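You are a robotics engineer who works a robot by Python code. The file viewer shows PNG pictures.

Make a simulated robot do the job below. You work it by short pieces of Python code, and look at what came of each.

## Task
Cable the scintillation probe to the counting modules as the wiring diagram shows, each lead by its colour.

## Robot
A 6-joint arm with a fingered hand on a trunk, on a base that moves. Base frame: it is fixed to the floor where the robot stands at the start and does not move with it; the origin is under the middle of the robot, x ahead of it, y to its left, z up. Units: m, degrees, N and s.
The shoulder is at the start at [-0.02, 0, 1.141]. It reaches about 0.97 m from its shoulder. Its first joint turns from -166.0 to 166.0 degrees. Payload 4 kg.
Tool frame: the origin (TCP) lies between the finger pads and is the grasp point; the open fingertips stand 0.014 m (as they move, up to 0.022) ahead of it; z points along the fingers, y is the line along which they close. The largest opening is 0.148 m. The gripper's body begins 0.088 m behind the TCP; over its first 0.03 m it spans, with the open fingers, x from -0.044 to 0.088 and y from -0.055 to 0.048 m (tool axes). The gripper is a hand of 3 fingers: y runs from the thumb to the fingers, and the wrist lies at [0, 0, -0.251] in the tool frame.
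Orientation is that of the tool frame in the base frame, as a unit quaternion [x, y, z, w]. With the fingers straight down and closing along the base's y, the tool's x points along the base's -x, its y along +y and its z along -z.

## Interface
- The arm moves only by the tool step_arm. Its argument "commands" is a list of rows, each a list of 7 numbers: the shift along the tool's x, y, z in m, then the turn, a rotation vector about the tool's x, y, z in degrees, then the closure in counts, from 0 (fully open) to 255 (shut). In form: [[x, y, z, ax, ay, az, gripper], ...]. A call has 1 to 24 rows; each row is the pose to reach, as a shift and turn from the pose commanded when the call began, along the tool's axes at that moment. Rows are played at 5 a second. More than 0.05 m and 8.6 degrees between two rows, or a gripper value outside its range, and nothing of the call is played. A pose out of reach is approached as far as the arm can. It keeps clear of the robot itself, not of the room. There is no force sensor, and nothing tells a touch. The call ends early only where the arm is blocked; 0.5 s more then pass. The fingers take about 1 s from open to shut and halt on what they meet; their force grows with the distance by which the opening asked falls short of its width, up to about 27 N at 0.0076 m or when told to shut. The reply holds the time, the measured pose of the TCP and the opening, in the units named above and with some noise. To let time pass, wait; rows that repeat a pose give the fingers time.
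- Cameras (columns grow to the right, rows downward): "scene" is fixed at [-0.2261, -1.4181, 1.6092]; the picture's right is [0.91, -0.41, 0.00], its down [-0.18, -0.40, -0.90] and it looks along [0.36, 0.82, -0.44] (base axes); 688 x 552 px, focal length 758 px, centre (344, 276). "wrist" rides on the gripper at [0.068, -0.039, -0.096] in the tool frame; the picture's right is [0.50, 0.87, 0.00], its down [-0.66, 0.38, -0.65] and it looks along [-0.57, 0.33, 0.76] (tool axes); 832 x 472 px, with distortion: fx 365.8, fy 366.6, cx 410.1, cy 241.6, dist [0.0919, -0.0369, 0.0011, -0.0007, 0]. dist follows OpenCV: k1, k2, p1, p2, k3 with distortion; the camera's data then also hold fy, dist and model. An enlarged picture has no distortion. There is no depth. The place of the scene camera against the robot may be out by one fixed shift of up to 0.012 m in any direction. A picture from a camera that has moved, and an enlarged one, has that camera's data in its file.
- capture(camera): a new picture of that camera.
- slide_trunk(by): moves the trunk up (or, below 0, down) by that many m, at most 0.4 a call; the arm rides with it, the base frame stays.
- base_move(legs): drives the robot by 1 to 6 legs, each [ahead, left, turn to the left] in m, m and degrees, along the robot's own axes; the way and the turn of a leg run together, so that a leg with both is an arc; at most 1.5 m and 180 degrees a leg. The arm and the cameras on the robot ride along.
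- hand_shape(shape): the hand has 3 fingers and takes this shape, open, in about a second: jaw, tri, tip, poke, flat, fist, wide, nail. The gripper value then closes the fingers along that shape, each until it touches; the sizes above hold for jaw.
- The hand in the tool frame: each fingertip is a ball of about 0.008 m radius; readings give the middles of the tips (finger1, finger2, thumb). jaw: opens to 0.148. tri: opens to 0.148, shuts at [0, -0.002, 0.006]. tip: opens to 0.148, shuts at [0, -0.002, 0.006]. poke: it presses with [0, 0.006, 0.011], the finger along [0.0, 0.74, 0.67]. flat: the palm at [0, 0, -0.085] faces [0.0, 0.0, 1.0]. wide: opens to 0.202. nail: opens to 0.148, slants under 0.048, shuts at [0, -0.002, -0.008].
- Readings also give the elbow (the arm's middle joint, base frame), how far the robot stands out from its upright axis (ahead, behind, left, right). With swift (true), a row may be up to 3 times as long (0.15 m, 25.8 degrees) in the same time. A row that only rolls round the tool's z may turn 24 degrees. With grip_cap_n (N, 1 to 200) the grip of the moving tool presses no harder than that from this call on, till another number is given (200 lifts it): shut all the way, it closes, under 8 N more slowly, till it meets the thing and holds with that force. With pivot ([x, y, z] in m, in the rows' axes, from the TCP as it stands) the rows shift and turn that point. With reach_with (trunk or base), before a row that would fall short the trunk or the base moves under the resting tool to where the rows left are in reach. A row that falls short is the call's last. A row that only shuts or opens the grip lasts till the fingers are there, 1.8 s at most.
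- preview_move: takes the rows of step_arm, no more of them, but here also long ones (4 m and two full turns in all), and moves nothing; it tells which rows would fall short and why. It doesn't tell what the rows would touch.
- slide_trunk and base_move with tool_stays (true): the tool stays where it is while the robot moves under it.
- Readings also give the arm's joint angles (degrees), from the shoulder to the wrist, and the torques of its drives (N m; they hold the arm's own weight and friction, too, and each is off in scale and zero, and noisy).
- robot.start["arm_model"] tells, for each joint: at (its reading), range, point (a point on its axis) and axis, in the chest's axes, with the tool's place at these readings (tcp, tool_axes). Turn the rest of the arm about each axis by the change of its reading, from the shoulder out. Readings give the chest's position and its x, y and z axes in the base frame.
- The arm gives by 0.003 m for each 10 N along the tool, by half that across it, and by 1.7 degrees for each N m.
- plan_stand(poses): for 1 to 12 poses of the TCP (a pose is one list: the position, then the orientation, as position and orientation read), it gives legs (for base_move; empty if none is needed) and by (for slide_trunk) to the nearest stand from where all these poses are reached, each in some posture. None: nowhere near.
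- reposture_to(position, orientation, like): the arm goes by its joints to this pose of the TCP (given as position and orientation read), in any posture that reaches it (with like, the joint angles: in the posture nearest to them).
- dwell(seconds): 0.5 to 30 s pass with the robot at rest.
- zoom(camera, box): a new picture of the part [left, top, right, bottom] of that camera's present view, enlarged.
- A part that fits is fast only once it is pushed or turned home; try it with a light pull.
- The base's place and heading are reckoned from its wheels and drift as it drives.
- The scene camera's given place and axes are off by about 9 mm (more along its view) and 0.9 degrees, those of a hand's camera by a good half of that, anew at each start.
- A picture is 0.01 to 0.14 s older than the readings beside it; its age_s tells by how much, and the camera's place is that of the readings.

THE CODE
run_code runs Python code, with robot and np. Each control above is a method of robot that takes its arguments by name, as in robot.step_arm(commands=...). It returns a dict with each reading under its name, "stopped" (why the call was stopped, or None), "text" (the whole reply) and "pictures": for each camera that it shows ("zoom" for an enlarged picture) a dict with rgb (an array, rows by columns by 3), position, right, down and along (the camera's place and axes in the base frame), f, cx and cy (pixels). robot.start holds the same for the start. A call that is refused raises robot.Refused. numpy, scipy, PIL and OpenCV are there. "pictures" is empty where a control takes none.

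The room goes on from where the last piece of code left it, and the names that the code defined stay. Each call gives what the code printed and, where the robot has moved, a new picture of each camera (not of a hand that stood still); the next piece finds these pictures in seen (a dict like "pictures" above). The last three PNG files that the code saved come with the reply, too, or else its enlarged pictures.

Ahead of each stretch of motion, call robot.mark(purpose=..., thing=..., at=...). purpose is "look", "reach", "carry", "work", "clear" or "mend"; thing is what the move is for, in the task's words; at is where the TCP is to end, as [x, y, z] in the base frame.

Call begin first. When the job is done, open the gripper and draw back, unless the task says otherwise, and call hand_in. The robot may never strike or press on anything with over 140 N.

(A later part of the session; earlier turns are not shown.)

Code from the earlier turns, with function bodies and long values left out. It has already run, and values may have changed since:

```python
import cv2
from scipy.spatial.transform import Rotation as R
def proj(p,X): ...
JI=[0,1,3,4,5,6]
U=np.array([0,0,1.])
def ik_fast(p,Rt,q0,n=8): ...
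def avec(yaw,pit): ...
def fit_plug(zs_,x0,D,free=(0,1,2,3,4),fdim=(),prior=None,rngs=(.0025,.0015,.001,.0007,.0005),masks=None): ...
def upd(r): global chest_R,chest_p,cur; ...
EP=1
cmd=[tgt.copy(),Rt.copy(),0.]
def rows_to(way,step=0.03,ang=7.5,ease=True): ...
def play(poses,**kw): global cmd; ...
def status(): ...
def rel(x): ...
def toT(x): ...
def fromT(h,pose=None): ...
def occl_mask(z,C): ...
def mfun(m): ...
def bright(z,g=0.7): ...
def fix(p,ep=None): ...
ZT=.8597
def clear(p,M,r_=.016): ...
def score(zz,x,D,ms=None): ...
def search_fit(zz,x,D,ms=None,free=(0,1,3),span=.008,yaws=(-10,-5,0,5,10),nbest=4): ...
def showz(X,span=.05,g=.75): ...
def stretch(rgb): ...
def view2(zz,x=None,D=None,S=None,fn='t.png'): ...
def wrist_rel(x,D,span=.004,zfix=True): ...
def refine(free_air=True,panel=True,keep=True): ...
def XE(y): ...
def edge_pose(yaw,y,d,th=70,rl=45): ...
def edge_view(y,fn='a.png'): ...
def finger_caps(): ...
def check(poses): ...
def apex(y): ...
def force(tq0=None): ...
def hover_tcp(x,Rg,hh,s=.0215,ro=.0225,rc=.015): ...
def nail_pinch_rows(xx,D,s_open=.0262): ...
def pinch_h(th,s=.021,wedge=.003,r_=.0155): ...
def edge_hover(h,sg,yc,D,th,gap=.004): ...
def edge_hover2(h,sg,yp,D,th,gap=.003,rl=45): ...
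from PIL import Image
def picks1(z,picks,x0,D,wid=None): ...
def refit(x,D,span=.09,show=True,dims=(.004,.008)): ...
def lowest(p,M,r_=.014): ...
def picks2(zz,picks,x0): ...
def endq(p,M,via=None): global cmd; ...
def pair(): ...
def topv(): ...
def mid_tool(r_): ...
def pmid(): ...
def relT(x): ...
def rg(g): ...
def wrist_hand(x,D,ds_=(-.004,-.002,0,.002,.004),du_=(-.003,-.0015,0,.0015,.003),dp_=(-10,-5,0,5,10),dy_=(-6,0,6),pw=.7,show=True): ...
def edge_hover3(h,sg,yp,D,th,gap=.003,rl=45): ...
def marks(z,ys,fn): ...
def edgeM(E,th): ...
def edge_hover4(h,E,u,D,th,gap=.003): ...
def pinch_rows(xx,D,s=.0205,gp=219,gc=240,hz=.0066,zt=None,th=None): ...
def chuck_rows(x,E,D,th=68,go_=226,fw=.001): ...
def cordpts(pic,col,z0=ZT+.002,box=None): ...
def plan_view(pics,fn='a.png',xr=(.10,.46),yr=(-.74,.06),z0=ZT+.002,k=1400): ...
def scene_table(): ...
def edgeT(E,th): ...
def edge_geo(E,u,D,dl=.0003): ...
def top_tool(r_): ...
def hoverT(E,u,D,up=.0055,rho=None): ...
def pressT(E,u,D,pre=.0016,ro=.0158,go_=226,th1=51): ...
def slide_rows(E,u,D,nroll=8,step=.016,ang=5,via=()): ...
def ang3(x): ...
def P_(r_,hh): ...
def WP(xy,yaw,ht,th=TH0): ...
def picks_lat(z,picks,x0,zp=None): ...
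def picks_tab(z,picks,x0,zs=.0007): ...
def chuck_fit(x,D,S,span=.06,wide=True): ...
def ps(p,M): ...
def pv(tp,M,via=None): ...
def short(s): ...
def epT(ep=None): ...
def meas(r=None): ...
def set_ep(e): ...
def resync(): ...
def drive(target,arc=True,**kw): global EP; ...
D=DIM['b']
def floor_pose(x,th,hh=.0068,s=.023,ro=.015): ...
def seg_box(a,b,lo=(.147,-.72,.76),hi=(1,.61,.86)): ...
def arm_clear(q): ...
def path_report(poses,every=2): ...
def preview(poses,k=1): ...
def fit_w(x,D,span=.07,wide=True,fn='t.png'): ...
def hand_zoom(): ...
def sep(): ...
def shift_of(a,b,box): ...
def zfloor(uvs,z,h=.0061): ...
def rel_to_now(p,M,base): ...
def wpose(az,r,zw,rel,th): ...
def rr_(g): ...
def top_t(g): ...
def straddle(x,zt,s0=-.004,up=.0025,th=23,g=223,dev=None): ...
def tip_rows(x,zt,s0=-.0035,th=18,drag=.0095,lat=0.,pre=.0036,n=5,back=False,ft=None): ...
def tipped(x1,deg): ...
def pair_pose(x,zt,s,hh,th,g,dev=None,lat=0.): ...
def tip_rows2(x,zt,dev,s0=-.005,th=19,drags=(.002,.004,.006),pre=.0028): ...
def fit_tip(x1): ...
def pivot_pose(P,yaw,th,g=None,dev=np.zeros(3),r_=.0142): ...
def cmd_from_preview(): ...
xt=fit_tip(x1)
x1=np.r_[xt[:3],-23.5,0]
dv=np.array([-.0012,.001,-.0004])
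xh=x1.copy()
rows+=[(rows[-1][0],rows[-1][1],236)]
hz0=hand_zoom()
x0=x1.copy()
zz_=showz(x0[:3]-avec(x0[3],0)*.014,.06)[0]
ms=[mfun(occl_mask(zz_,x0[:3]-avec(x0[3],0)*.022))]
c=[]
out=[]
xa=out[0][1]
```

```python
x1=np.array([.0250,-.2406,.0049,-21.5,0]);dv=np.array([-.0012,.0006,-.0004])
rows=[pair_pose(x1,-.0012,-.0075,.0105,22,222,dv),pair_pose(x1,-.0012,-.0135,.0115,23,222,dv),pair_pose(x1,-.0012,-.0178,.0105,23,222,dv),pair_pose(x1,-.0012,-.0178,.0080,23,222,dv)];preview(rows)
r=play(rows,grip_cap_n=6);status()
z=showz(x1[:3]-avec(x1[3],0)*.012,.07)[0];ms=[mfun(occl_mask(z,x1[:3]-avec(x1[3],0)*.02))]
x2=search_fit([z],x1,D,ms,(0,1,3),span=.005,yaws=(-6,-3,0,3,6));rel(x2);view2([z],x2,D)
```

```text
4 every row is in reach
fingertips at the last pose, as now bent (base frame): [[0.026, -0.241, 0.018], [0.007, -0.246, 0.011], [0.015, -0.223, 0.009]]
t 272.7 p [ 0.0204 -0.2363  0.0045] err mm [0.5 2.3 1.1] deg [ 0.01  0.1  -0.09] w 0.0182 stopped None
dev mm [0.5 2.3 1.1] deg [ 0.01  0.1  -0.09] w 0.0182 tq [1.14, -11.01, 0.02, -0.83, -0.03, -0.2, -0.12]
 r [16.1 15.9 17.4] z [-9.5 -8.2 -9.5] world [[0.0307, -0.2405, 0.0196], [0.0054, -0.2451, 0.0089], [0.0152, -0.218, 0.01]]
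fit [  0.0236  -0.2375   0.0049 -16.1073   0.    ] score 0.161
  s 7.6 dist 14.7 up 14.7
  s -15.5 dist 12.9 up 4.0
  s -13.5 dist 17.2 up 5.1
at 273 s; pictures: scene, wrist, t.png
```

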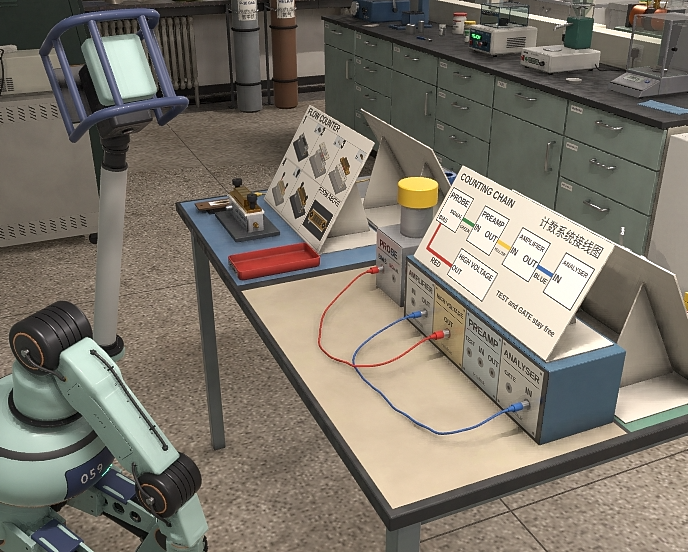

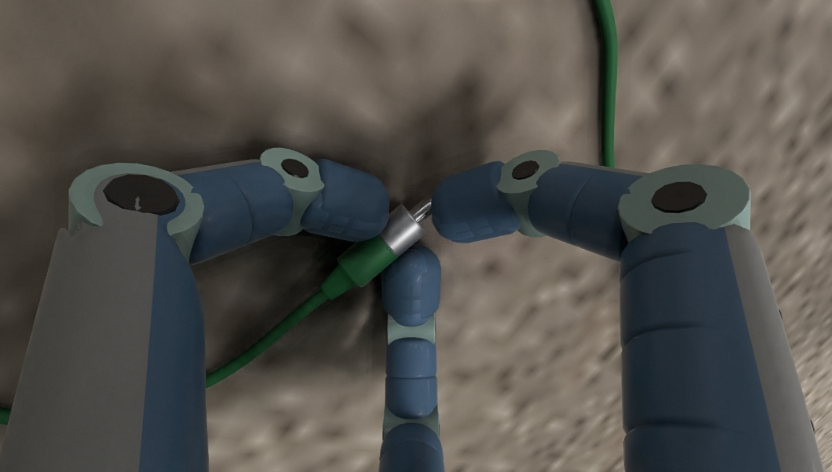

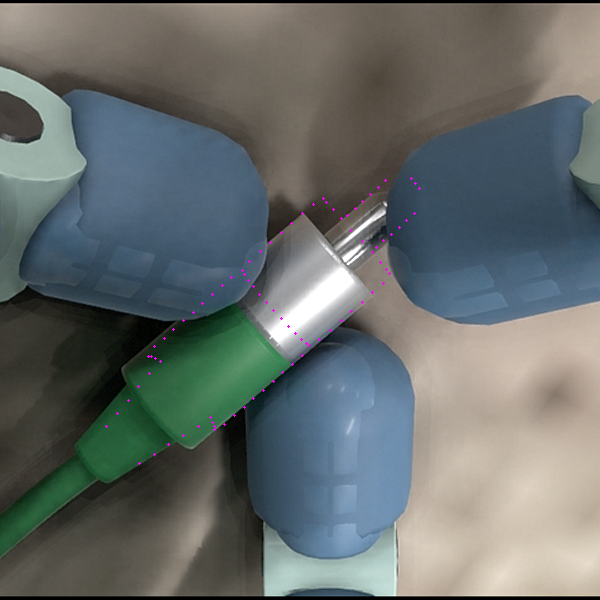

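```python
def fit_free(x0,span=.06,ds_=np.arange(-.004,.0041,.001),dz_=(-.001,0,.001),pits=(-20,-15,-10,-5,0,5),zp=None,show=True):
    zz_=showz(x0[:3]-avec(x0[3],0)*.012,span)[0];ms=[mfun(occl_mask(zz_,x0[:3]-avec(x0[3],0)*.022))];c=[]
    for ds in ds_:
      for dl in(-.0015,0,.0015):
        for dz in dz_:
          for pit in pits:
            for dy in(-6,0,6):
                xx=np.r_[x0[:3]+avec(x0[3],0)*ds+avec(x0[3]+90,0)*dl+U*dz,x0[3]+dy,x0[4]+pit];c.append((score([zz_],xx,D,ms),xx))
    c.sort(key=lambda t:-t[0]);out=[]
    for s,xx0 in c[:8]:
        xx,_,e=fit_plug([zz_],xx0,D,masks=ms,rngs=(.0012,.001,.0007,.0005),prior=None if zp is None else (lambda v:np.r_[(v[2]-zp)/.0004]));out.append((float(score([zz_],xx,D,ms)),xx))
    out.sort(key=lambda t:-t[0])
    for s,xx in out[:3]:print(round(s,3),xx)
    xa=out[0][1];relT(xa);rel(xa);view2([zz_],xa,D);return xa
xa=fit_free(np.r_[x2[:3]-avec(x2[3],0)*.004,-19,0],zp=.0049)
Image.fromarray(bright({'rgb':hand_zoom()})['rgb']).save('a.png')
```

```text
0.268 [  0.0207  -0.236    0.006  -20.5927  -4.8814]
0.266 [  0.0208  -0.236    0.0061 -20.4348  -4.5293]
0.264 [  0.0208  -0.2359   0.0063 -20.5028  -4.5208]
   s 9.7 up 14.5 lat -0.2 | s -11.4 up 2.5 lat -13.8 | s -11.8 up 2.5 lat 15.1  theta 27.8 yaw -1.0
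  s 9.7 dist 14.5 up 14.4
  s -11.4 dist 14.0 up 2.0
  s -11.8 dist 15.3 up 3.0
at 273 s; pictures: t.png, a.png
```

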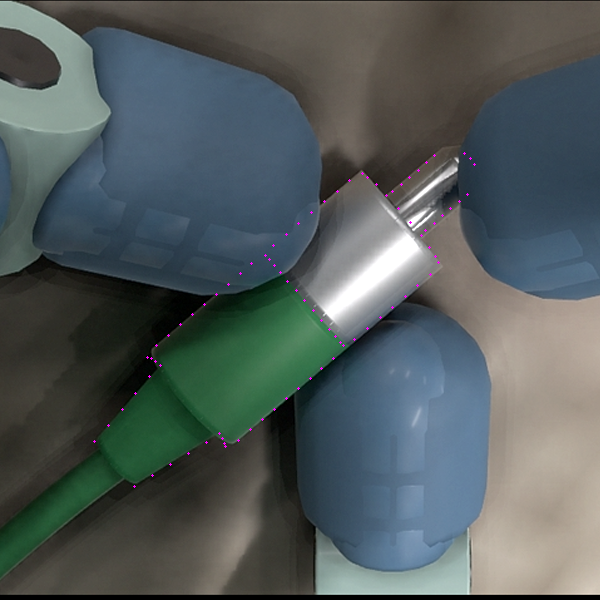

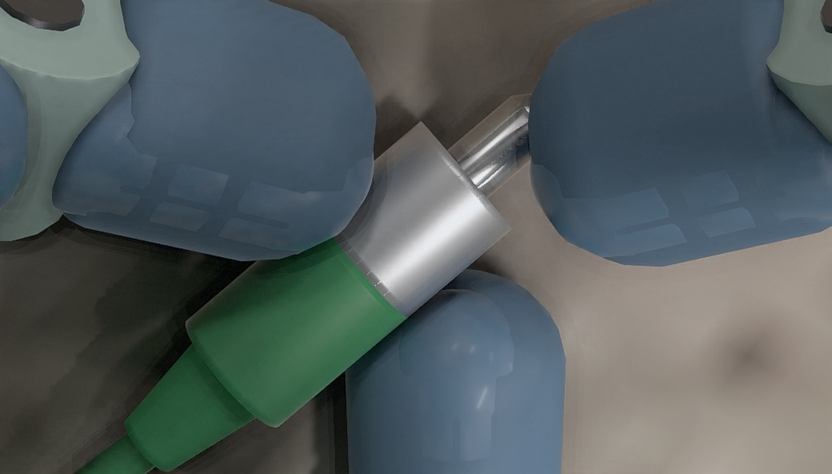

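```python
p,M,g=cmd;a=avec(xa[3],0)
rows=[(p-a*.002+U*.0003,M,g),(p-a*.0025-U*.0005,M,g),(p-a*.0025-U*.0005,M,236)]
r=play(rows,grip_cap_n=6);status();print(sep())
xa=fit_free(xa,ds_=np.arange(-.006,.0021,.001),pits=(-10,-5,0,5));h0=toT(xa);hz0=hand_zoom()
```

```text
t 274.3 p [ 0.0179 -0.236   0.0028] err mm [ 0.4  1.8 -0.2] deg [ 0.02 -0.04 -0.08] w 0.0138 stopped None
dev mm [ 0.4  1.8 -0.2] deg [ 0.02 -0.04 -0.08] w 0.0138 tq [0.5, -10.94, 0.21, -0.84, -0.06, -0.3, -0.17]
 r [11.8 13.7 14.3] z [-10.1  -9.   -9. ] world [[0.024, -0.2392, 0.0167], [0.0042, -0.243, 0.0082], [0.013, -0.2208, 0.0082]]
23.93
0.224 [  0.0208  -0.2362   0.0049 -21.3926  -3.4913]
0.224 [  0.0208  -0.2362   0.0049 -21.4021  -3.5869]
0.224 [  0.0208  -0.2362   0.0049 -21.394   -3.5568]
   s 3.4 up 12.0 lat -1.6 | s -13.2 up 2.6 lat -12.4 | s -13.1 up 2.5 lat 11.5  theta 26.5 yaw -0.2
  s 3.4 dist 12.1 up 12.0
  s -13.2 dist 12.7 up 2.5
  s -13.1 dist 11.8 up 2.6
at 274 s; pictures: scene, wrist, t.png
```

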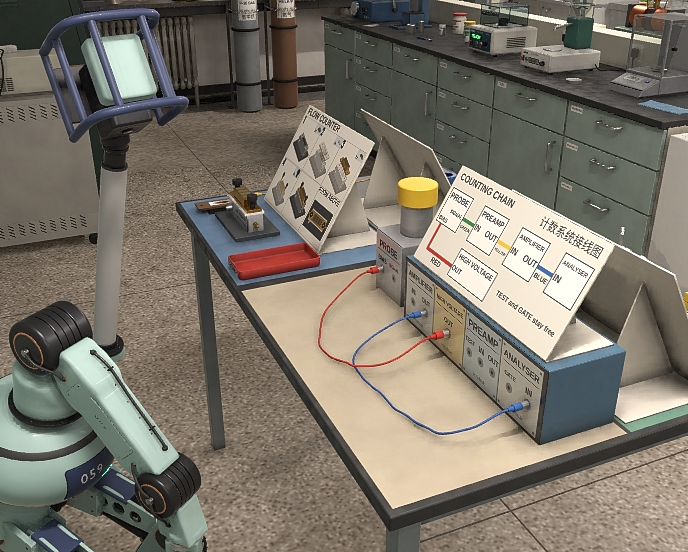

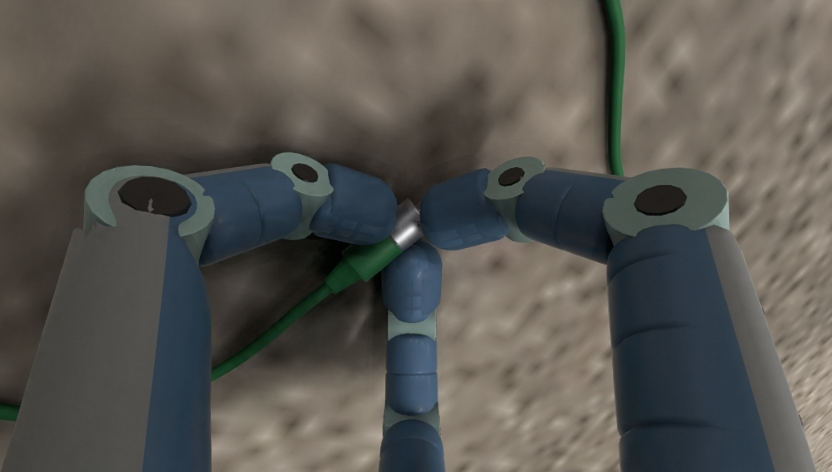

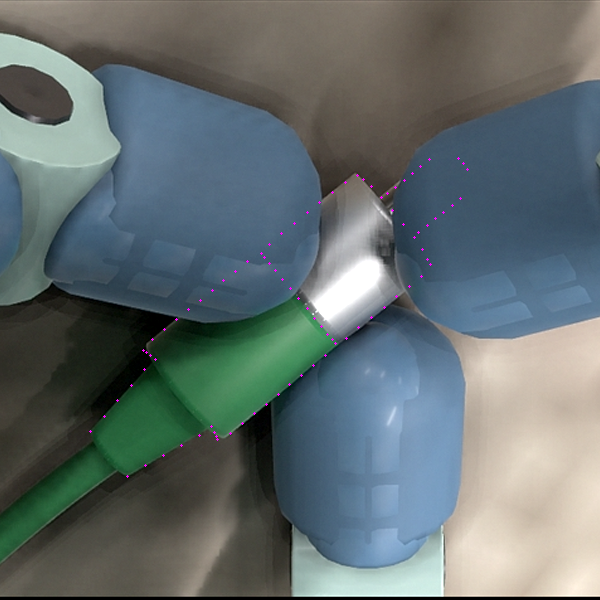

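```python
P0=cmd[0]+cmd[1]@mid_tool(.0142);yw=-21.5;g=243
lift1=[(cmd[0],cmd[1],g)]+[pivot_pose(P0+U*.007,yw,23,g),pivot_pose(P0+U*.016+avec(-45,0)*.004,yw,24,g),pivot_pose(P0+U*.028+avec(-45,0)*.014,yw-1,27,g)]
preview(lift1)
way=[pivot_pose(P0+U*.028+avec(-45,0)*.014,yw-1,27,g),pivot_pose([.085,-.335,.11],-34,42,g),pivot_pose([.11,-.44,.23],-46,68,g),pivot_pose([.09,-.52,.42],-56,94,g),pivot_pose([.06,-.55,.68],-60,106,g),pivot_pose([.055,-.55,.95],-60,110,g),pivot_pose([.06,-.54,1.23],-58,110,g)]
rows=rows_to(way,step=.04,ang=6.5);print(len(rows));path_report(rows,2);preview(rows,2)
```

```text
4 every row is in reach
fingertips at the last pose, as now bent (base frame): [[0.033, -0.25, 0.046], [0.014, -0.255, 0.037], [0.023, -0.233, 0.037]]
38
0 [ 0.028 -0.248  0.032] [  1. 111.  63. -24. -34.  53.] 0.0 {'up': 207, 'elb': 182, 'fore': 212, 'wr': 492, 'hand': 502, 'fing': 601}
2 [ 0.062 -0.288  0.07 ] [  1. 107.  67. -20. -41.  55.] 0.0 {'up': 184, 'elb': 159, 'fore': 189, 'wr': 465, 'hand': 475, 'fing': 562}
4 [ 0.093 -0.338  0.105] [  1. 104.  66. -18. -46.  58.] 0.0 {'up': 171, 'elb': 146, 'fore': 176, 'wr': 444, 'hand': 454, 'fing': 528}
6 [ 0.106 -0.382  0.15 ] [  2. 102.  68. -14. -55.  59.] 0.0 {'up': 165, 'elb': 140, 'fore': 170, 'wr': 433, 'hand': 443, 'fing': 493}
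8 [ 0.116 -0.426  0.2  ] [  3.  99.  70. -11. -65.  60.] 0.0 {'up': 160, 'elb': 135, 'fore': 165, 'wr': 420, 'hand': 430, 'fing': 453}
10 [ 0.116 -0.462  0.258] [  4.  96.  73.  -8. -75.  60.] 0.0 {'up': 152, 'elb': 127, 'fore': 157, 'wr': 404, 'hand': 414, 'fing': 407}
12 [ 0.109 -0.495  0.326] [  5.  92.  77.  -6. -84.  60.] 0.0 {'up': 143, 'elb': 118, 'fore': 148, 'wr': 379, 'hand': 379, 'fing': 355}
14 [ 0.098 -0.521  0.4  ] [  6.  86.  83.  -3. -93.  61.] 0.0 {'up': 137, 'elb': 112, 'fore': 142, 'wr': 350, 'hand': 324, 'fing': 299}
16 [ 0.088 -0.535  0.476] [   7.   79.   91.   -2. -100.   62.] 0.0 {'up': 135, 'elb': 110, 'fore': 140, 'wr': 307, 'hand': 263, 'fing': 237}
18 [ 0.077 -0.546  0.554] [   9.   69.  100.   -2. -103.   62.] 0.0 {'up': 140, 'elb': 115, 'fore': 145, 'wr': 260, 'hand': 200, 'fing': 172}
20 [ 0.067 -0.554  0.633] [  10.   60.  108.   -1. -105.   62.] 0.0 {'up': 156, 'elb': 131, 'fore': 151, 'wr': 216, 'hand': 143, 'fing': 112}
22 [ 0.062 -0.555  0.711] [  11.   50.  114.   -1. -104.   63.] 0.0 {'up': 189, 'elb': 164, 'fore': 153, 'wr': 177, 'hand': 97, 'fing': 68}
24 [ 0.06  -0.555  0.788] [  11.   38.  120.   -1. -100.   63.] 0.0 {'up': 239, 'elb': 214, 'fore': 154, 'wr': 151, 'hand': 79, 'fing': 50}
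26 [ 0.059 -0.555  0.864] [ 12.  28. 123.  -2. -93.  64.] 0.0 {'up': 277, 'elb': 266, 'fore': 152, 'wr': 147, 'hand': 81, 'fing': 51}
28 [ 0.058 -0.555  0.937] [ 13.  18. 124.  -2. -85.  64.] 0.0 {'up': 298, 'elb': 313, 'fore': 152, 'wr': 147, 'hand': 89, 'fing': 64}
30 [ 0.058 -0.554  1.007] [ 13.   9. 123.  -3. -75.  65.] 0.0 {'up': 311, 'elb': 351, 'fore': 161, 'wr': 156, 'hand': 125, 'fing': 113}
32 [ 0.059 -0.552  1.075] [ 14.   1. 120.  -5. -65.  67.] 0.0 {'up': 318, 'elb': 380, 'fore': 190, 'wr': 185, 'hand': 176, 'fing': 174}
34 [ 0.06  -0.55   1.142] [ 14.  -5. 115.  -6. -54.  69.] 0.0 {'up': 321, 'elb': 398, 'fore': 231, 'wr': 226, 'hand': 230, 'fing': 238}
36 [ 0.062 -0.546  1.207] [ 15.  -9. 108.  -9. -44.  72.] 0.0 {'up': 323, 'elb': 409, 'fore': 279, 'wr': 274, 'hand': 283, 'fing': 301}
37 [ 0.063 -0.545  1.24 ] [ 15. -10. 104. -10. -39.  74.] 0.0 {'up': 324, 'elb': 413, 'fore': 305, 'wr': 300, 'hand': 310, 'fing': 333}
worst {'up': 135, 'elb': 110, 'fore': 140, 'wr': 147, 'hand': 79, 'fing': 50}
19 every row is in reach
fingertips at the last pose, as now bent (base frame): [[0.05, -0.532, 1.248], [0.044, -0.545, 1.231], [0.065, -0.532, 1.231]]
at 274 s; pictures: scene, wrist
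```

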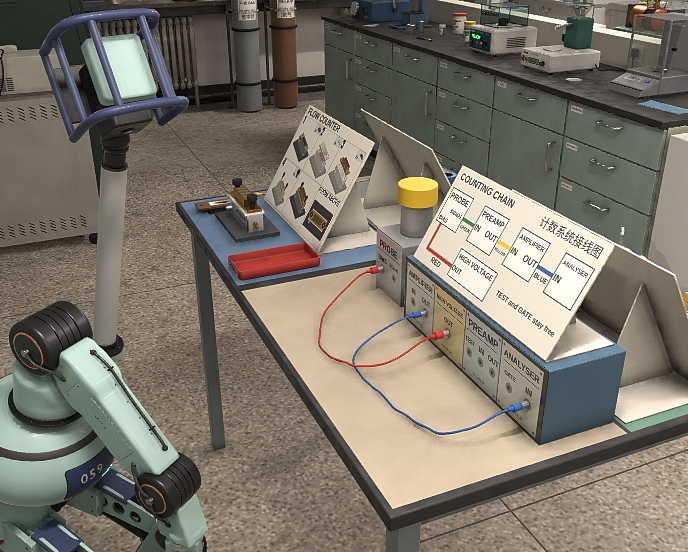

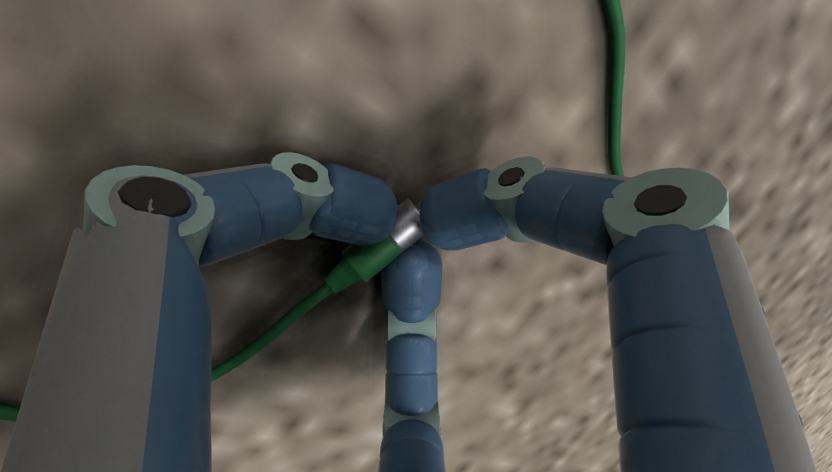

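```python
robot.mark(purpose='mend',thing='green lead: lift from the floor',at=lift1[-1][0].tolist())
r=play(lift1,grip_cap_n=5);status();print(sep());hz1=hand_zoom()
xb=fit_free(fromT(h0),ds_=np.arange(-.005,.0021,.001),dz_=(-.004,-.002,0),pits=(-15,-10,-5,0,5));h1=toT(xb)
Image.fromarray(np.vstack([bright({'rgb':hz0})['rgb'],bright({'rgb':hz1})['rgb']])).save('a.png')
```

```text
t 275.5 p [ 0.0268 -0.2474  0.0325] err mm [-0.9  0.6  0.8] deg [-0.14  0.08 -0.08] w 0.0125 stopped None
dev mm [-0.9  0.6  0.8] deg [-0.14  0.08 -0.08] w 0.0125 tq [0.71, -11.61, -0.04, -1.04, -0.21, -0.49, -0.03]
 r [12.3 13.7 14.3] z [-9.2 -9.  -9. ] world [[0.0331, -0.2498, 0.0462], [0.0126, -0.254, 0.0372], [0.0218, -0.2319, 0.0372]]
23.93
0.222 [  0.0298  -0.2476   0.0334 -21.1138  -1.9565]
0.222 [  0.0298  -0.2476   0.0333 -21.1882  -2.043 ]
0.222 [  0.0298  -0.2476   0.0334 -21.1576  -2.0126]
   s 3.4 up 13.0 lat -0.3 | s -13.9 up 3.9 lat -12.0 | s -13.2 up 2.8 lat 11.9  theta 28.9 yaw -1.5
  s 3.4 dist 13.0 up 13.0
  s -13.9 dist 12.6 up 3.4
  s -13.2 dist 12.2 up 3.3
at 276 s; pictures: scene, wrist, t.png, a.png
```

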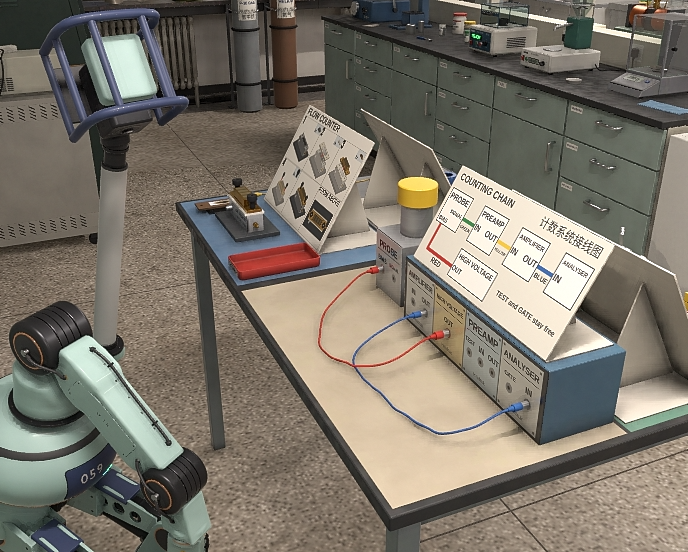

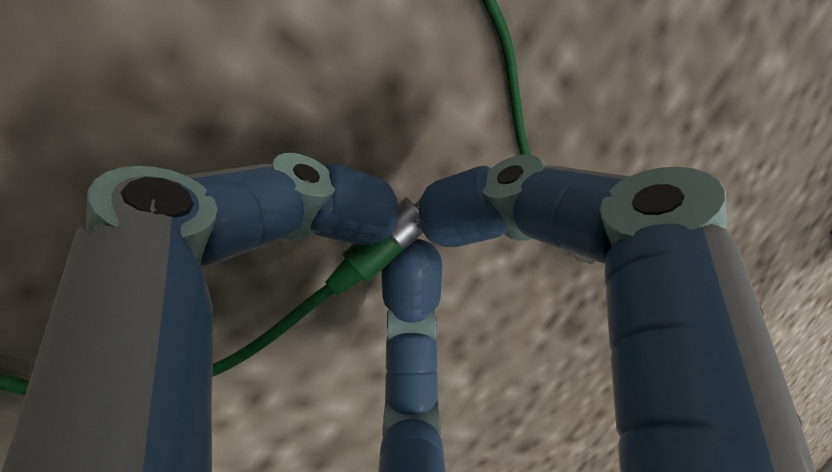

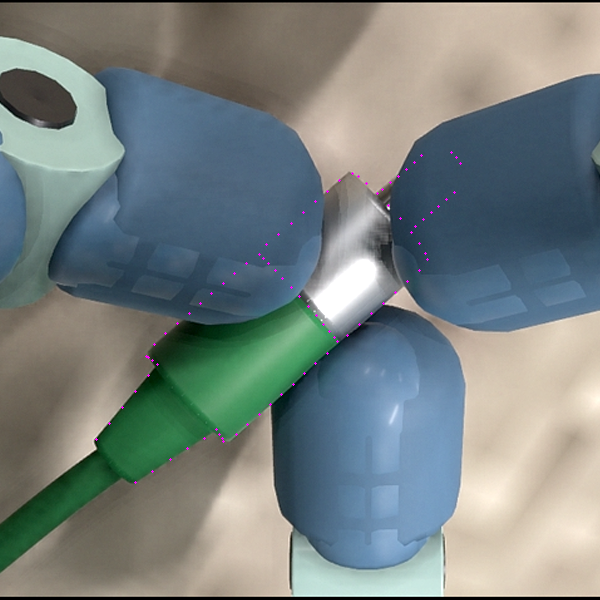

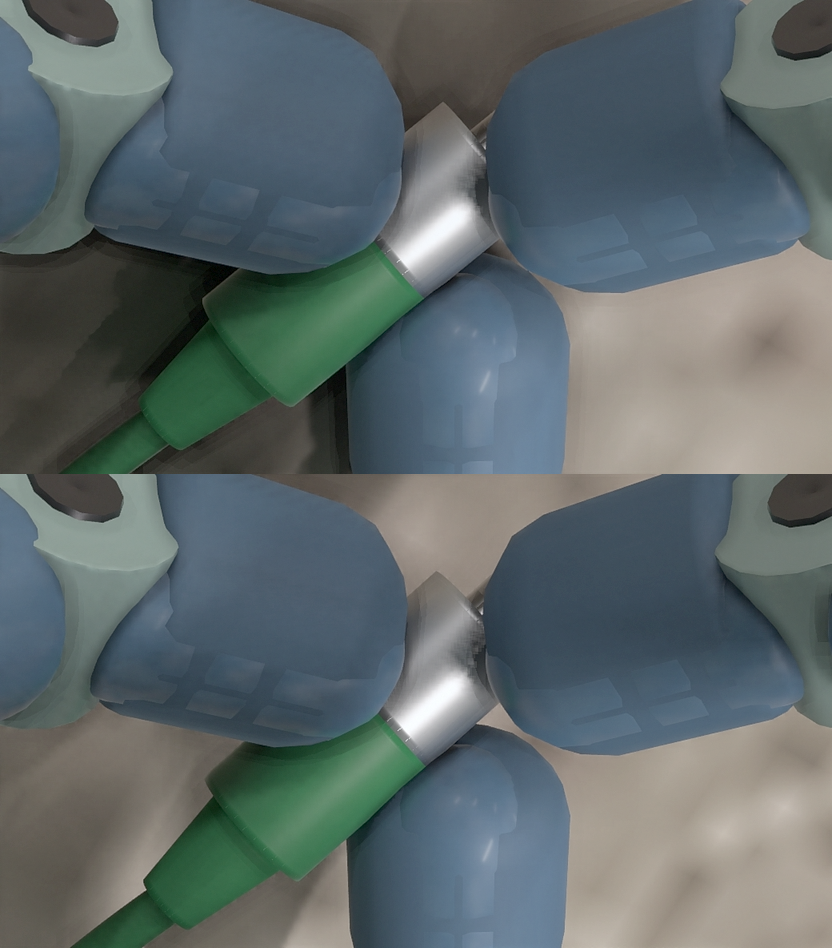

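```python
way=[pivot_pose([.085,-.335,.11],-34,44,g),pivot_pose([.11,-.435,.23],-46,72,g),pivot_pose([.09,-.505,.41],-55,97,g),pivot_pose([.065,-.53,.60],-58,108,g),pivot_pose([.055,-.535,.76],-58,113,g)]
rows=rows_to(way,step=.041,ang=7.2);print(len(rows));Q=check(rows);preview(rows)
assert len(rows)<=24
```

```text
24
end q [  11.   45.  118.   -3. -110.   63.] margin [153.   8.  29. 141.   3. 109.] min|j6| 37.0 max step 6.0
24 every row is in reach
fingertips at the last pose, as now bent (base frame): [[0.047, -0.527, 0.779], [0.041, -0.54, 0.761], [0.061, -0.527, 0.761]]
at 276 s; pictures: scene, wrist
```

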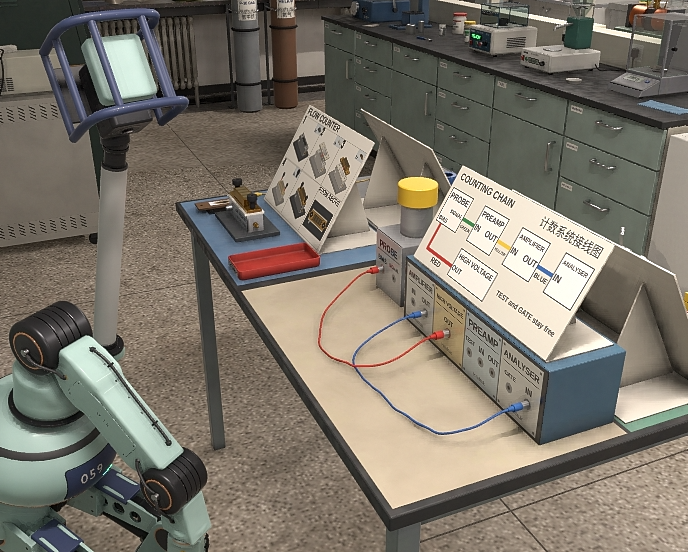

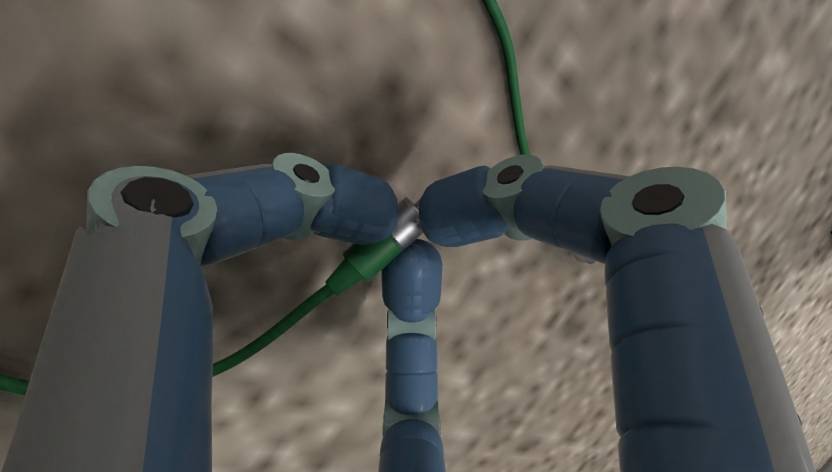

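```python
def play(poses,**kw):
    global cmd
    for i in range(0,len(poses),24):
        ch=poses[i:i+24];p0,R0,_=cmd
        rws=[np.r_[R0.T@(p-p0),np.degrees(R.from_matrix(R0.T@M).as_rotvec()),g].tolist() for p,M,g in ch]
        r=robot.step_arm(commands=rws,**kw);upd(r);cmd=[np.array(ch[-1][0]),ch[-1][1],ch[-1][2]]
        p,M=meas();print('t',r['clock'],'p',p,'err mm',np.round((p-cmd[0])*1e3,1),'deg',np.round(np.degrees(R.from_matrix(M@cmd[1].T).as_rotvec()),2),'w',r['grip_width'],'stopped',r['stopped'])
        if r['stopped'] or 'out of reach' in r['text']:print(r['text']);resync();break
    return r
robot.mark(purpose='mend',thing='green lead: lift from the floor',at=rows[-1][0].tolist())
r=play(rows,grip_cap_n=5);status();print(sep());hz2=hand_zoom()
Image.fromarray(np.vstack([bright({'rgb':hz1})['rgb'],bright({'rgb':hz2})['rgb']])).save('a.png')
```

```text
t 280.9 p [ 0.0535 -0.5374  0.7717] err mm [-4.2  1.9  1.9] deg [-0.24 -0.38 -0.15] w 0.0115 stopped None
dev mm [-4.2  1.9  1.9] deg [-0.24 -0.38 -0.15] w 0.0115 tq [1.21, -15.47, -0.14, -2.88, 0.0, -1.32, -0.1]
 r [12.  13.7 13.4] z [-8.3 -9.  -9.6] world [[0.0462, -0.5274, 0.7794], [0.0409, -0.5389, 0.7614], [0.0599, -0.5266, 0.7609]]
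22.66
at 282 s; pictures: scene, wrist, a.png
```

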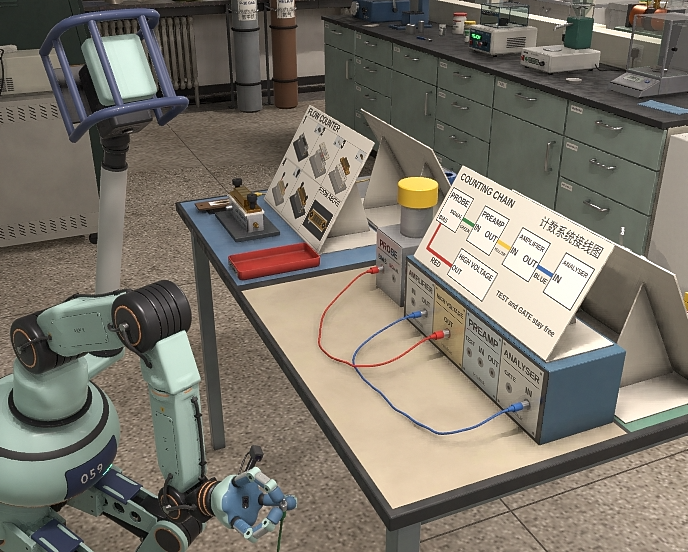

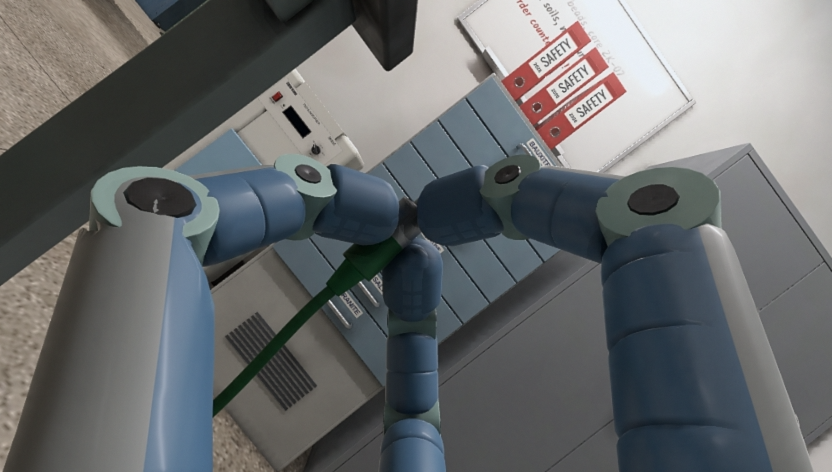

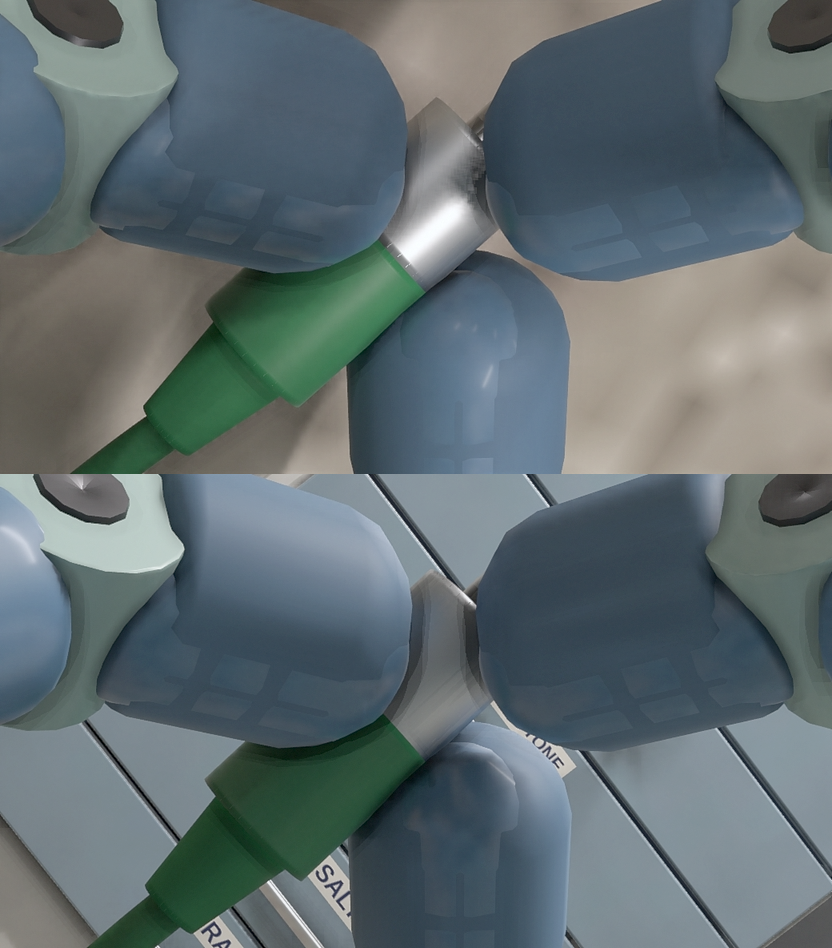

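```python
def report(poses,every=3,q0=None):
    q=np.array(cur['joint angles'] if q0 is None else q0)
    for i,(p,M,g) in enumerate(poses):
        q,e=ik_fast(p,M,q,20)
        if i%every==0 or i==len(poses)-1:print(i,np.round(p,3),np.round(q[JI]),round(e,4),clear(p,M))
    return q
way=[pivot_pose([.055,-.53,1.0],-58,116,g),pivot_pose([.07,-.51,1.30],-56,120,g),pivot_pose([.10,-.49,1.50],-54,126,g),pivot_pose([.21,-.48,1.505],-45,128,g)]
rows=rows_to(way,step=.047,ang=7.5);print(len(rows));q=report(rows);preview(rows)
cmd_s=list(cmd);cmd[:]=list(rows[-1])
way2=[pivot_pose([.21,-.45,1.36],-25,116,g),pivot_pose([.21,-.33,1.20],15,104,g),pivot_pose([.215,-.17,1.04],55,85,g),pivot_pose([.215,-.04,.93],82,55,g),pivot_pose([.215,.02,.878],90,31,g)]
rows2=rows_to(way2,step=.047,ang=8);cmd[:]=cmd_s;print(len(rows2));report(rows2,2,q);preview(rows[1::3]+rows2[::2][:16])
```

```text
23
0 [ 0.058 -0.539  0.803] [  12.   40.  120.   -3. -107.   63.] 0.0 {}
3 [ 0.057 -0.537  0.907] [ 12.  24. 125.  -3. -98.  64.] 0.0 {}
6 [ 0.057 -0.534  1.017] [ 13.   9. 125.  -4. -84.  66.] 0.0 {}
9 [ 0.061 -0.527  1.136] [ 13.  -3. 119.  -5. -68.  68.] 0.0 {}
12 [ 0.068 -0.518  1.258] [ 13. -11. 107.  -6. -51.  70.] 0.0 {}
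15 [ 0.078 -0.507  1.389] [ 12. -12.  89.  -9. -33.  74.] 0.0 {}
18 [ 0.095 -0.495  1.503] [  9.  -6.  65. -12. -18.  77.] 0.0 {}
21 [ 0.168 -0.485  1.515] [  1.   2.  53. -12. -16.  74.] 0.0 {}
22 [ 0.212 -0.482  1.516] [ -4.   8.  44. -11. -14.  71.] 0.0 {}
23 every row is in reach
fingertips at the last pose, as now bent (base frame): [[0.195, -0.471, 1.519], [0.195, -0.487, 1.507], [0.211, -0.471, 1.506]]
25
0 [ 0.212 -0.477  1.475] [ -1.   3.  57. -25. -21.  89.] 0.0 {}
2 [ 0.214 -0.461  1.4  ] [  4.  -3.  74. -42. -34. 110.] 0.0 {}
4 [ 0.215 -0.437  1.338] [  9.  -4.  83. -53. -49. 123.] 0.0 {}
6 [ 0.215 -0.397  1.283] [ 12.  -4.  88. -60. -65. 129.] 0.0 {}
8 [ 0.216 -0.347  1.23 ] [ 12.  -2.  92. -68. -79. 131.] 0.0 {}
10 [ 0.217 -0.294  1.172] [ 11.   0.  94. -77. -90. 130.] 0.0 {}
12 [ 0.219 -0.234  1.113] [  6.   3.  96. -88. -97. 126.] 0.0 {}
14 [ 0.22  -0.175  1.058] [   0.    6.   96.  -99. -100.  123.] 0.0 {}
16 [ 0.22  -0.122  1.01 ] [  -7.    7.   96. -111.  -98.  119.] 0.0 {}
18 [ 0.218 -0.072  0.969] [ -16.    6.   96. -123.  -93.  118.] 0.0 {}
20 [ 0.217 -0.031  0.932] [ -25.    7.   95. -134.  -88.  120.] 0.0 {}
22 [0.216 0.003 0.901] [ -34.    6.   97. -145.  -79.  125.] 0.0 {}
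24 [0.215 0.03  0.874] [ -43.    5.   99. -158.  -72.  133.] 0.0 {}
21 every row is in reach
fingertips at the last pose, as now bent (base frame): [[0.213, 0.034, 0.889], [0.224, 0.021, 0.88], [0.202, 0.021, 0.88]]
at 286 s; pictures: scene, wrist
```

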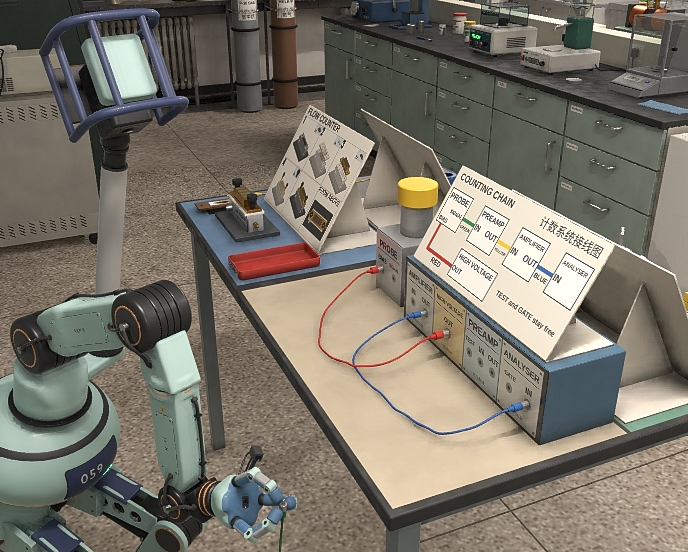

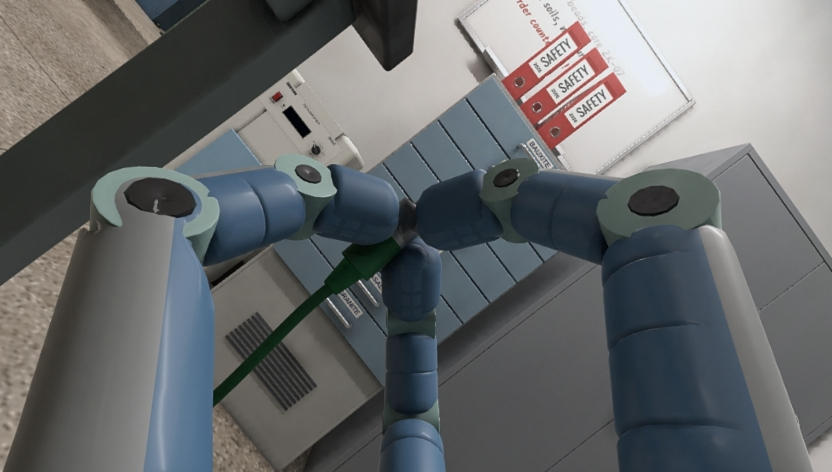

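```python
way=[pivot_pose([.058,-.525,1.0],-58,116,g),pivot_pose([.08,-.50,1.30],-56,121,g),pivot_pose([.11,-.47,1.527],-53,127,g)]
rowsA=rows_to(way,step=.0485,ang=7.5,ease=False)
Pa=np.array([.11,-.47,1.527]);Pb=np.array([.235,-.445,1.527])
rowsA+=[pivot_pose(Pa+(Pb-Pa)*u,-53+10*u,127+2*u,g) for u in np.linspace(0,1,8)[1:]]
cmd_s=list(cmd);cmd[:]=list(rowsA[-1])
way2=[pivot_pose([.265,-.40,1.37],-25,117,g),pivot_pose([.30,-.29,1.20],15,104,g),pivot_pose([.295,-.15,1.04],55,85,g),pivot_pose([.25,-.04,.93],82,56,g),pivot_pose([.225,.01,.880],90,33,g)]
rowsB=rows_to(way2,step=.0495,ang=8.4,ease=False);cmd[:]=cmd_s;print(len(rowsA),len(rowsB))
robot.mark(purpose='mend',thing='green lead: lay it back on the table',at=rowsB[-1][0].tolist())
r=play(rowsA,grip_cap_n=3);sA=robot.capture(camera='scene')['pictures']['scene'];print(sep())
if sep()>21.6 or cur['grip_width']>.009:
    r=play(rowsB,grip_cap_n=3)
status();print(sep());hz3=hand_zoom();Image.fromarray(sA['rgb']).save('b.png')
Image.fromarray(np.vstack([bright({'rgb':hz2})['rgb'],bright({'rgb':hz3})['rgb']])).save('a.png')
```

```text
23 23
t 292.1 p [ 0.2288 -0.4445  1.5383] err mm [-7.7  1.9  0.5] deg [-0.25 -0.17 -0.24] w 0.0115 stopped None
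23.04
t 298.4 p [0.222  0.0209 0.8768] err mm [-3.   0.3  0. ] deg [-0.06  0.03 -0.48] w 0.0109 stopped None
dev mm [-3.   0.3  0. ] deg [-0.06  0.03 -0.48] w 0.0109 tq [-1.15, -11.51, -0.05, -7.81, 0.39, -0.21, -0.11]
 r [10.2 13.3 13.4] z [-10.5  -9.3  -9.6] world [[0.2216, 0.0237, 0.8911], [0.2338, 0.0109, 0.8814], [0.2108, 0.0094, 0.8807]]
23.04
at 298 s; pictures: scene, wrist, b.png, a.png
```

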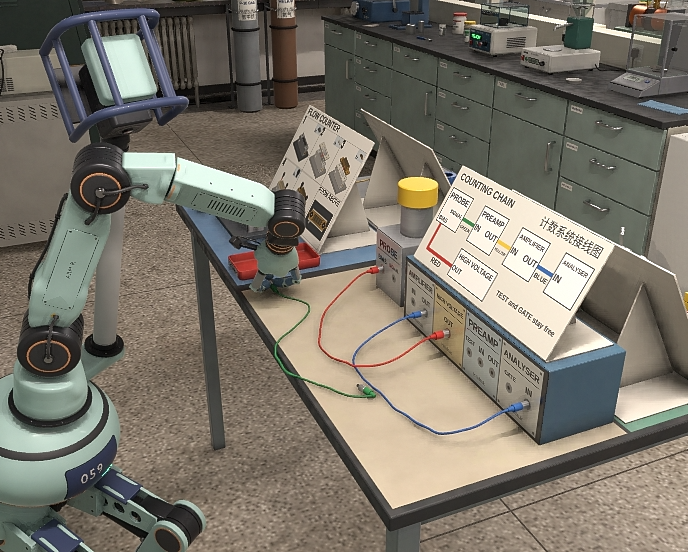

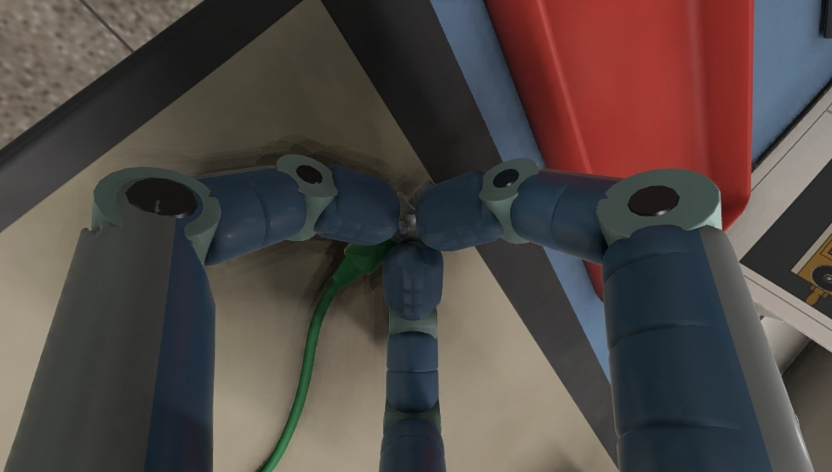

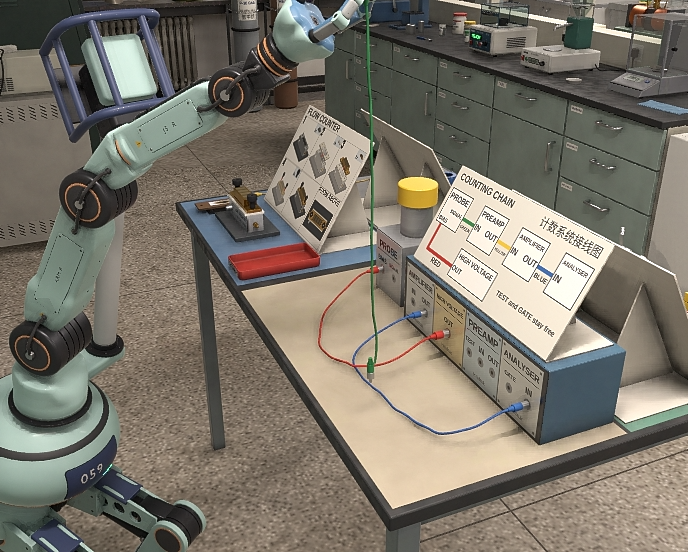

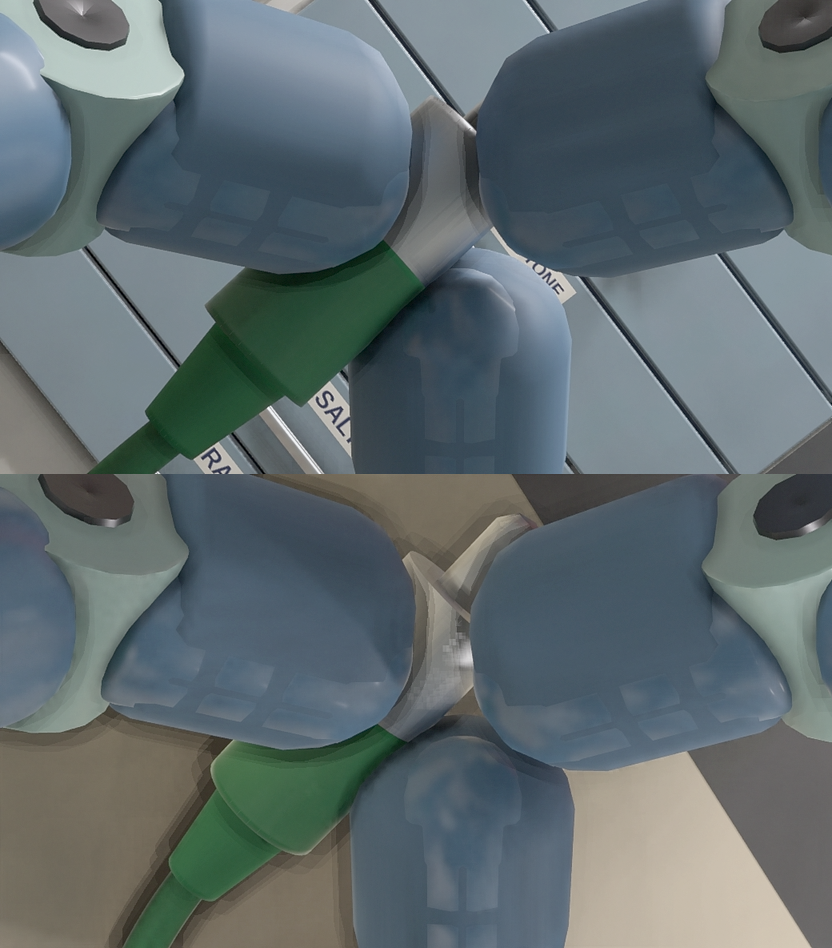

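```python
st=scene_table();plan_view([st],'a.png',yr=(-.62,.10));Image.fromarray(st['rgb']).save('b.png')
xb=fit_free(fromT(h1),ds_=np.arange(-.003,.0031,.001),dz_=(-.004,-.002,0),pits=(-15,-10,-5,0,5))
```

```text
0.204 [  0.2193   0.0243   0.8751 103.6828  15.152 ]
0.203 [  0.2194   0.0243   0.8749 103.6432  14.984 ]
0.19 [  0.2187   0.0241   0.876  102.8924  13.8935]
   s 3.1 up 14.3 lat 6.9 | s -14.3 up 14.7 lat -3.4 | s -10.6 up 0.8 lat 14.6  theta 17.3 yaw -13.7
  s 3.1 dist 15.9 up 15.2
  s -14.3 dist 15.1 up 10.0
  s -10.6 dist 14.6 up 8.3
at 298 s; pictures: a.png, b.png, t.png
```

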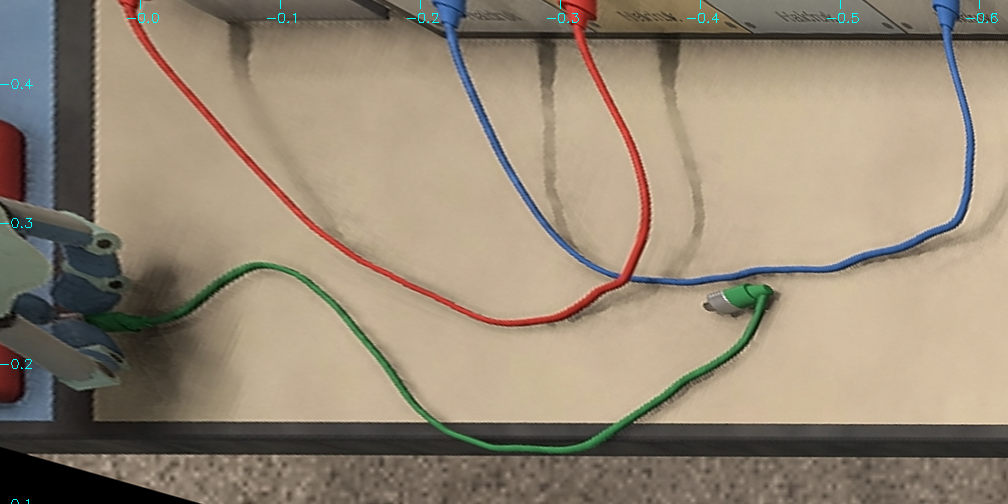

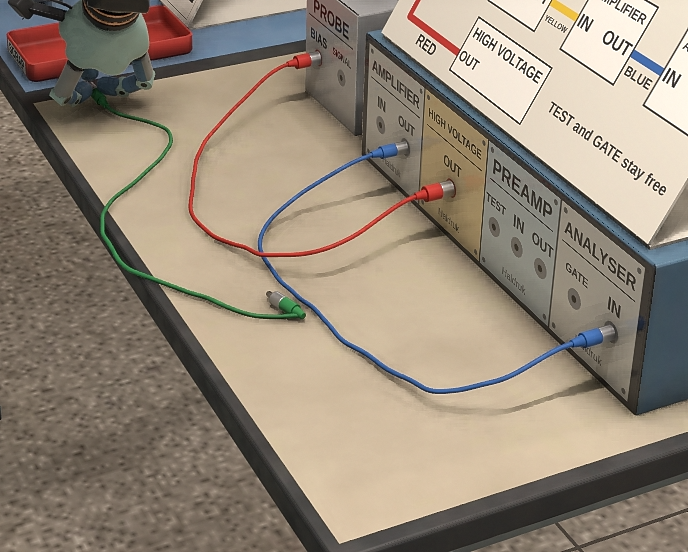

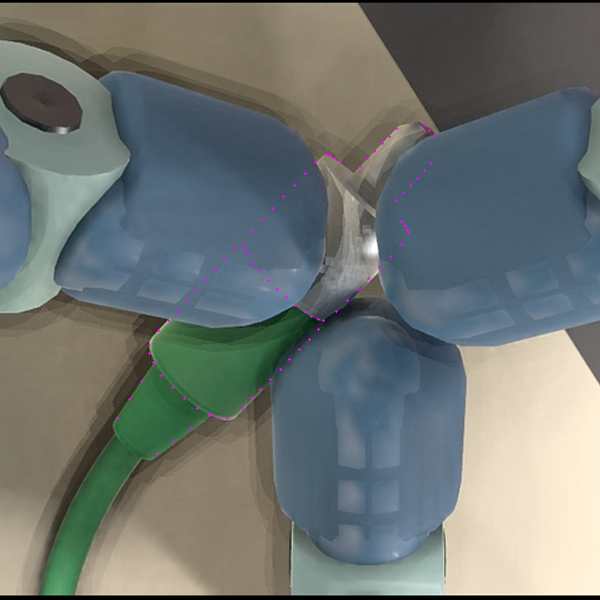

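```python
def edge_fit(show=True,ys=None,cam=None):
    wb=fix(robot.capture(camera='wrist')['pictures']['wrist'],EP);im=cv2.GaussianBlur(wb['rgb'].astype(np.float32),(0,0),.7);out=[]
    p=meas()[0];ys=np.arange(p[1]-.25,p[1]+.25,.005) if ys is None else ys
    for yy in ys:
        xs=np.arange(-.012,.0121,.0002);P=np.array([[XE(yy)+.012+dx,yy,ZT] for dx in xs])
        if ((P-wb['position'])@wb['along']).min()<.03:continue
        uv=proj(wb,P).astype(np.float32)
        if uv.min()<3 or uv[:,0].max()>828 or uv[:,1].max()>468:continue
        pr=cv2.remap(im,uv[None,:,0],uv[None,:,1],cv2.INTER_LINEAR)[0];w=pr[:,0]-pr[:,2]
        gq=np.gradient(cv2.GaussianBlur(w[None],(0,0),2)[0]);i=gq.argmax()
        if 10<i<len(xs)-10 and w[min(i+15,len(xs)-1)]>14 and abs(w[max(0,i-12)])<7:
            k=np.arange(max(0,i-5),min(len(xs),i+6));out.append((yy,(xs[k]*gq[k]).sum()/gq[k].sum()))
    out=np.array(out);print(np.round(out*[1,1e3],3).tolist());return out
o=edge_fit();edge_view(.02)
```

```text
[[-0.034, 0.374], [-0.029, 0.31], [-0.024, 0.26], [-0.019, 0.187], [-0.014, 0.217], [-0.009, 0.119], [-0.004, 0.126], [0.001, 0.039], [0.006, 0.006], [0.011, -0.016]]
at 298 s; pictures: a.png
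```

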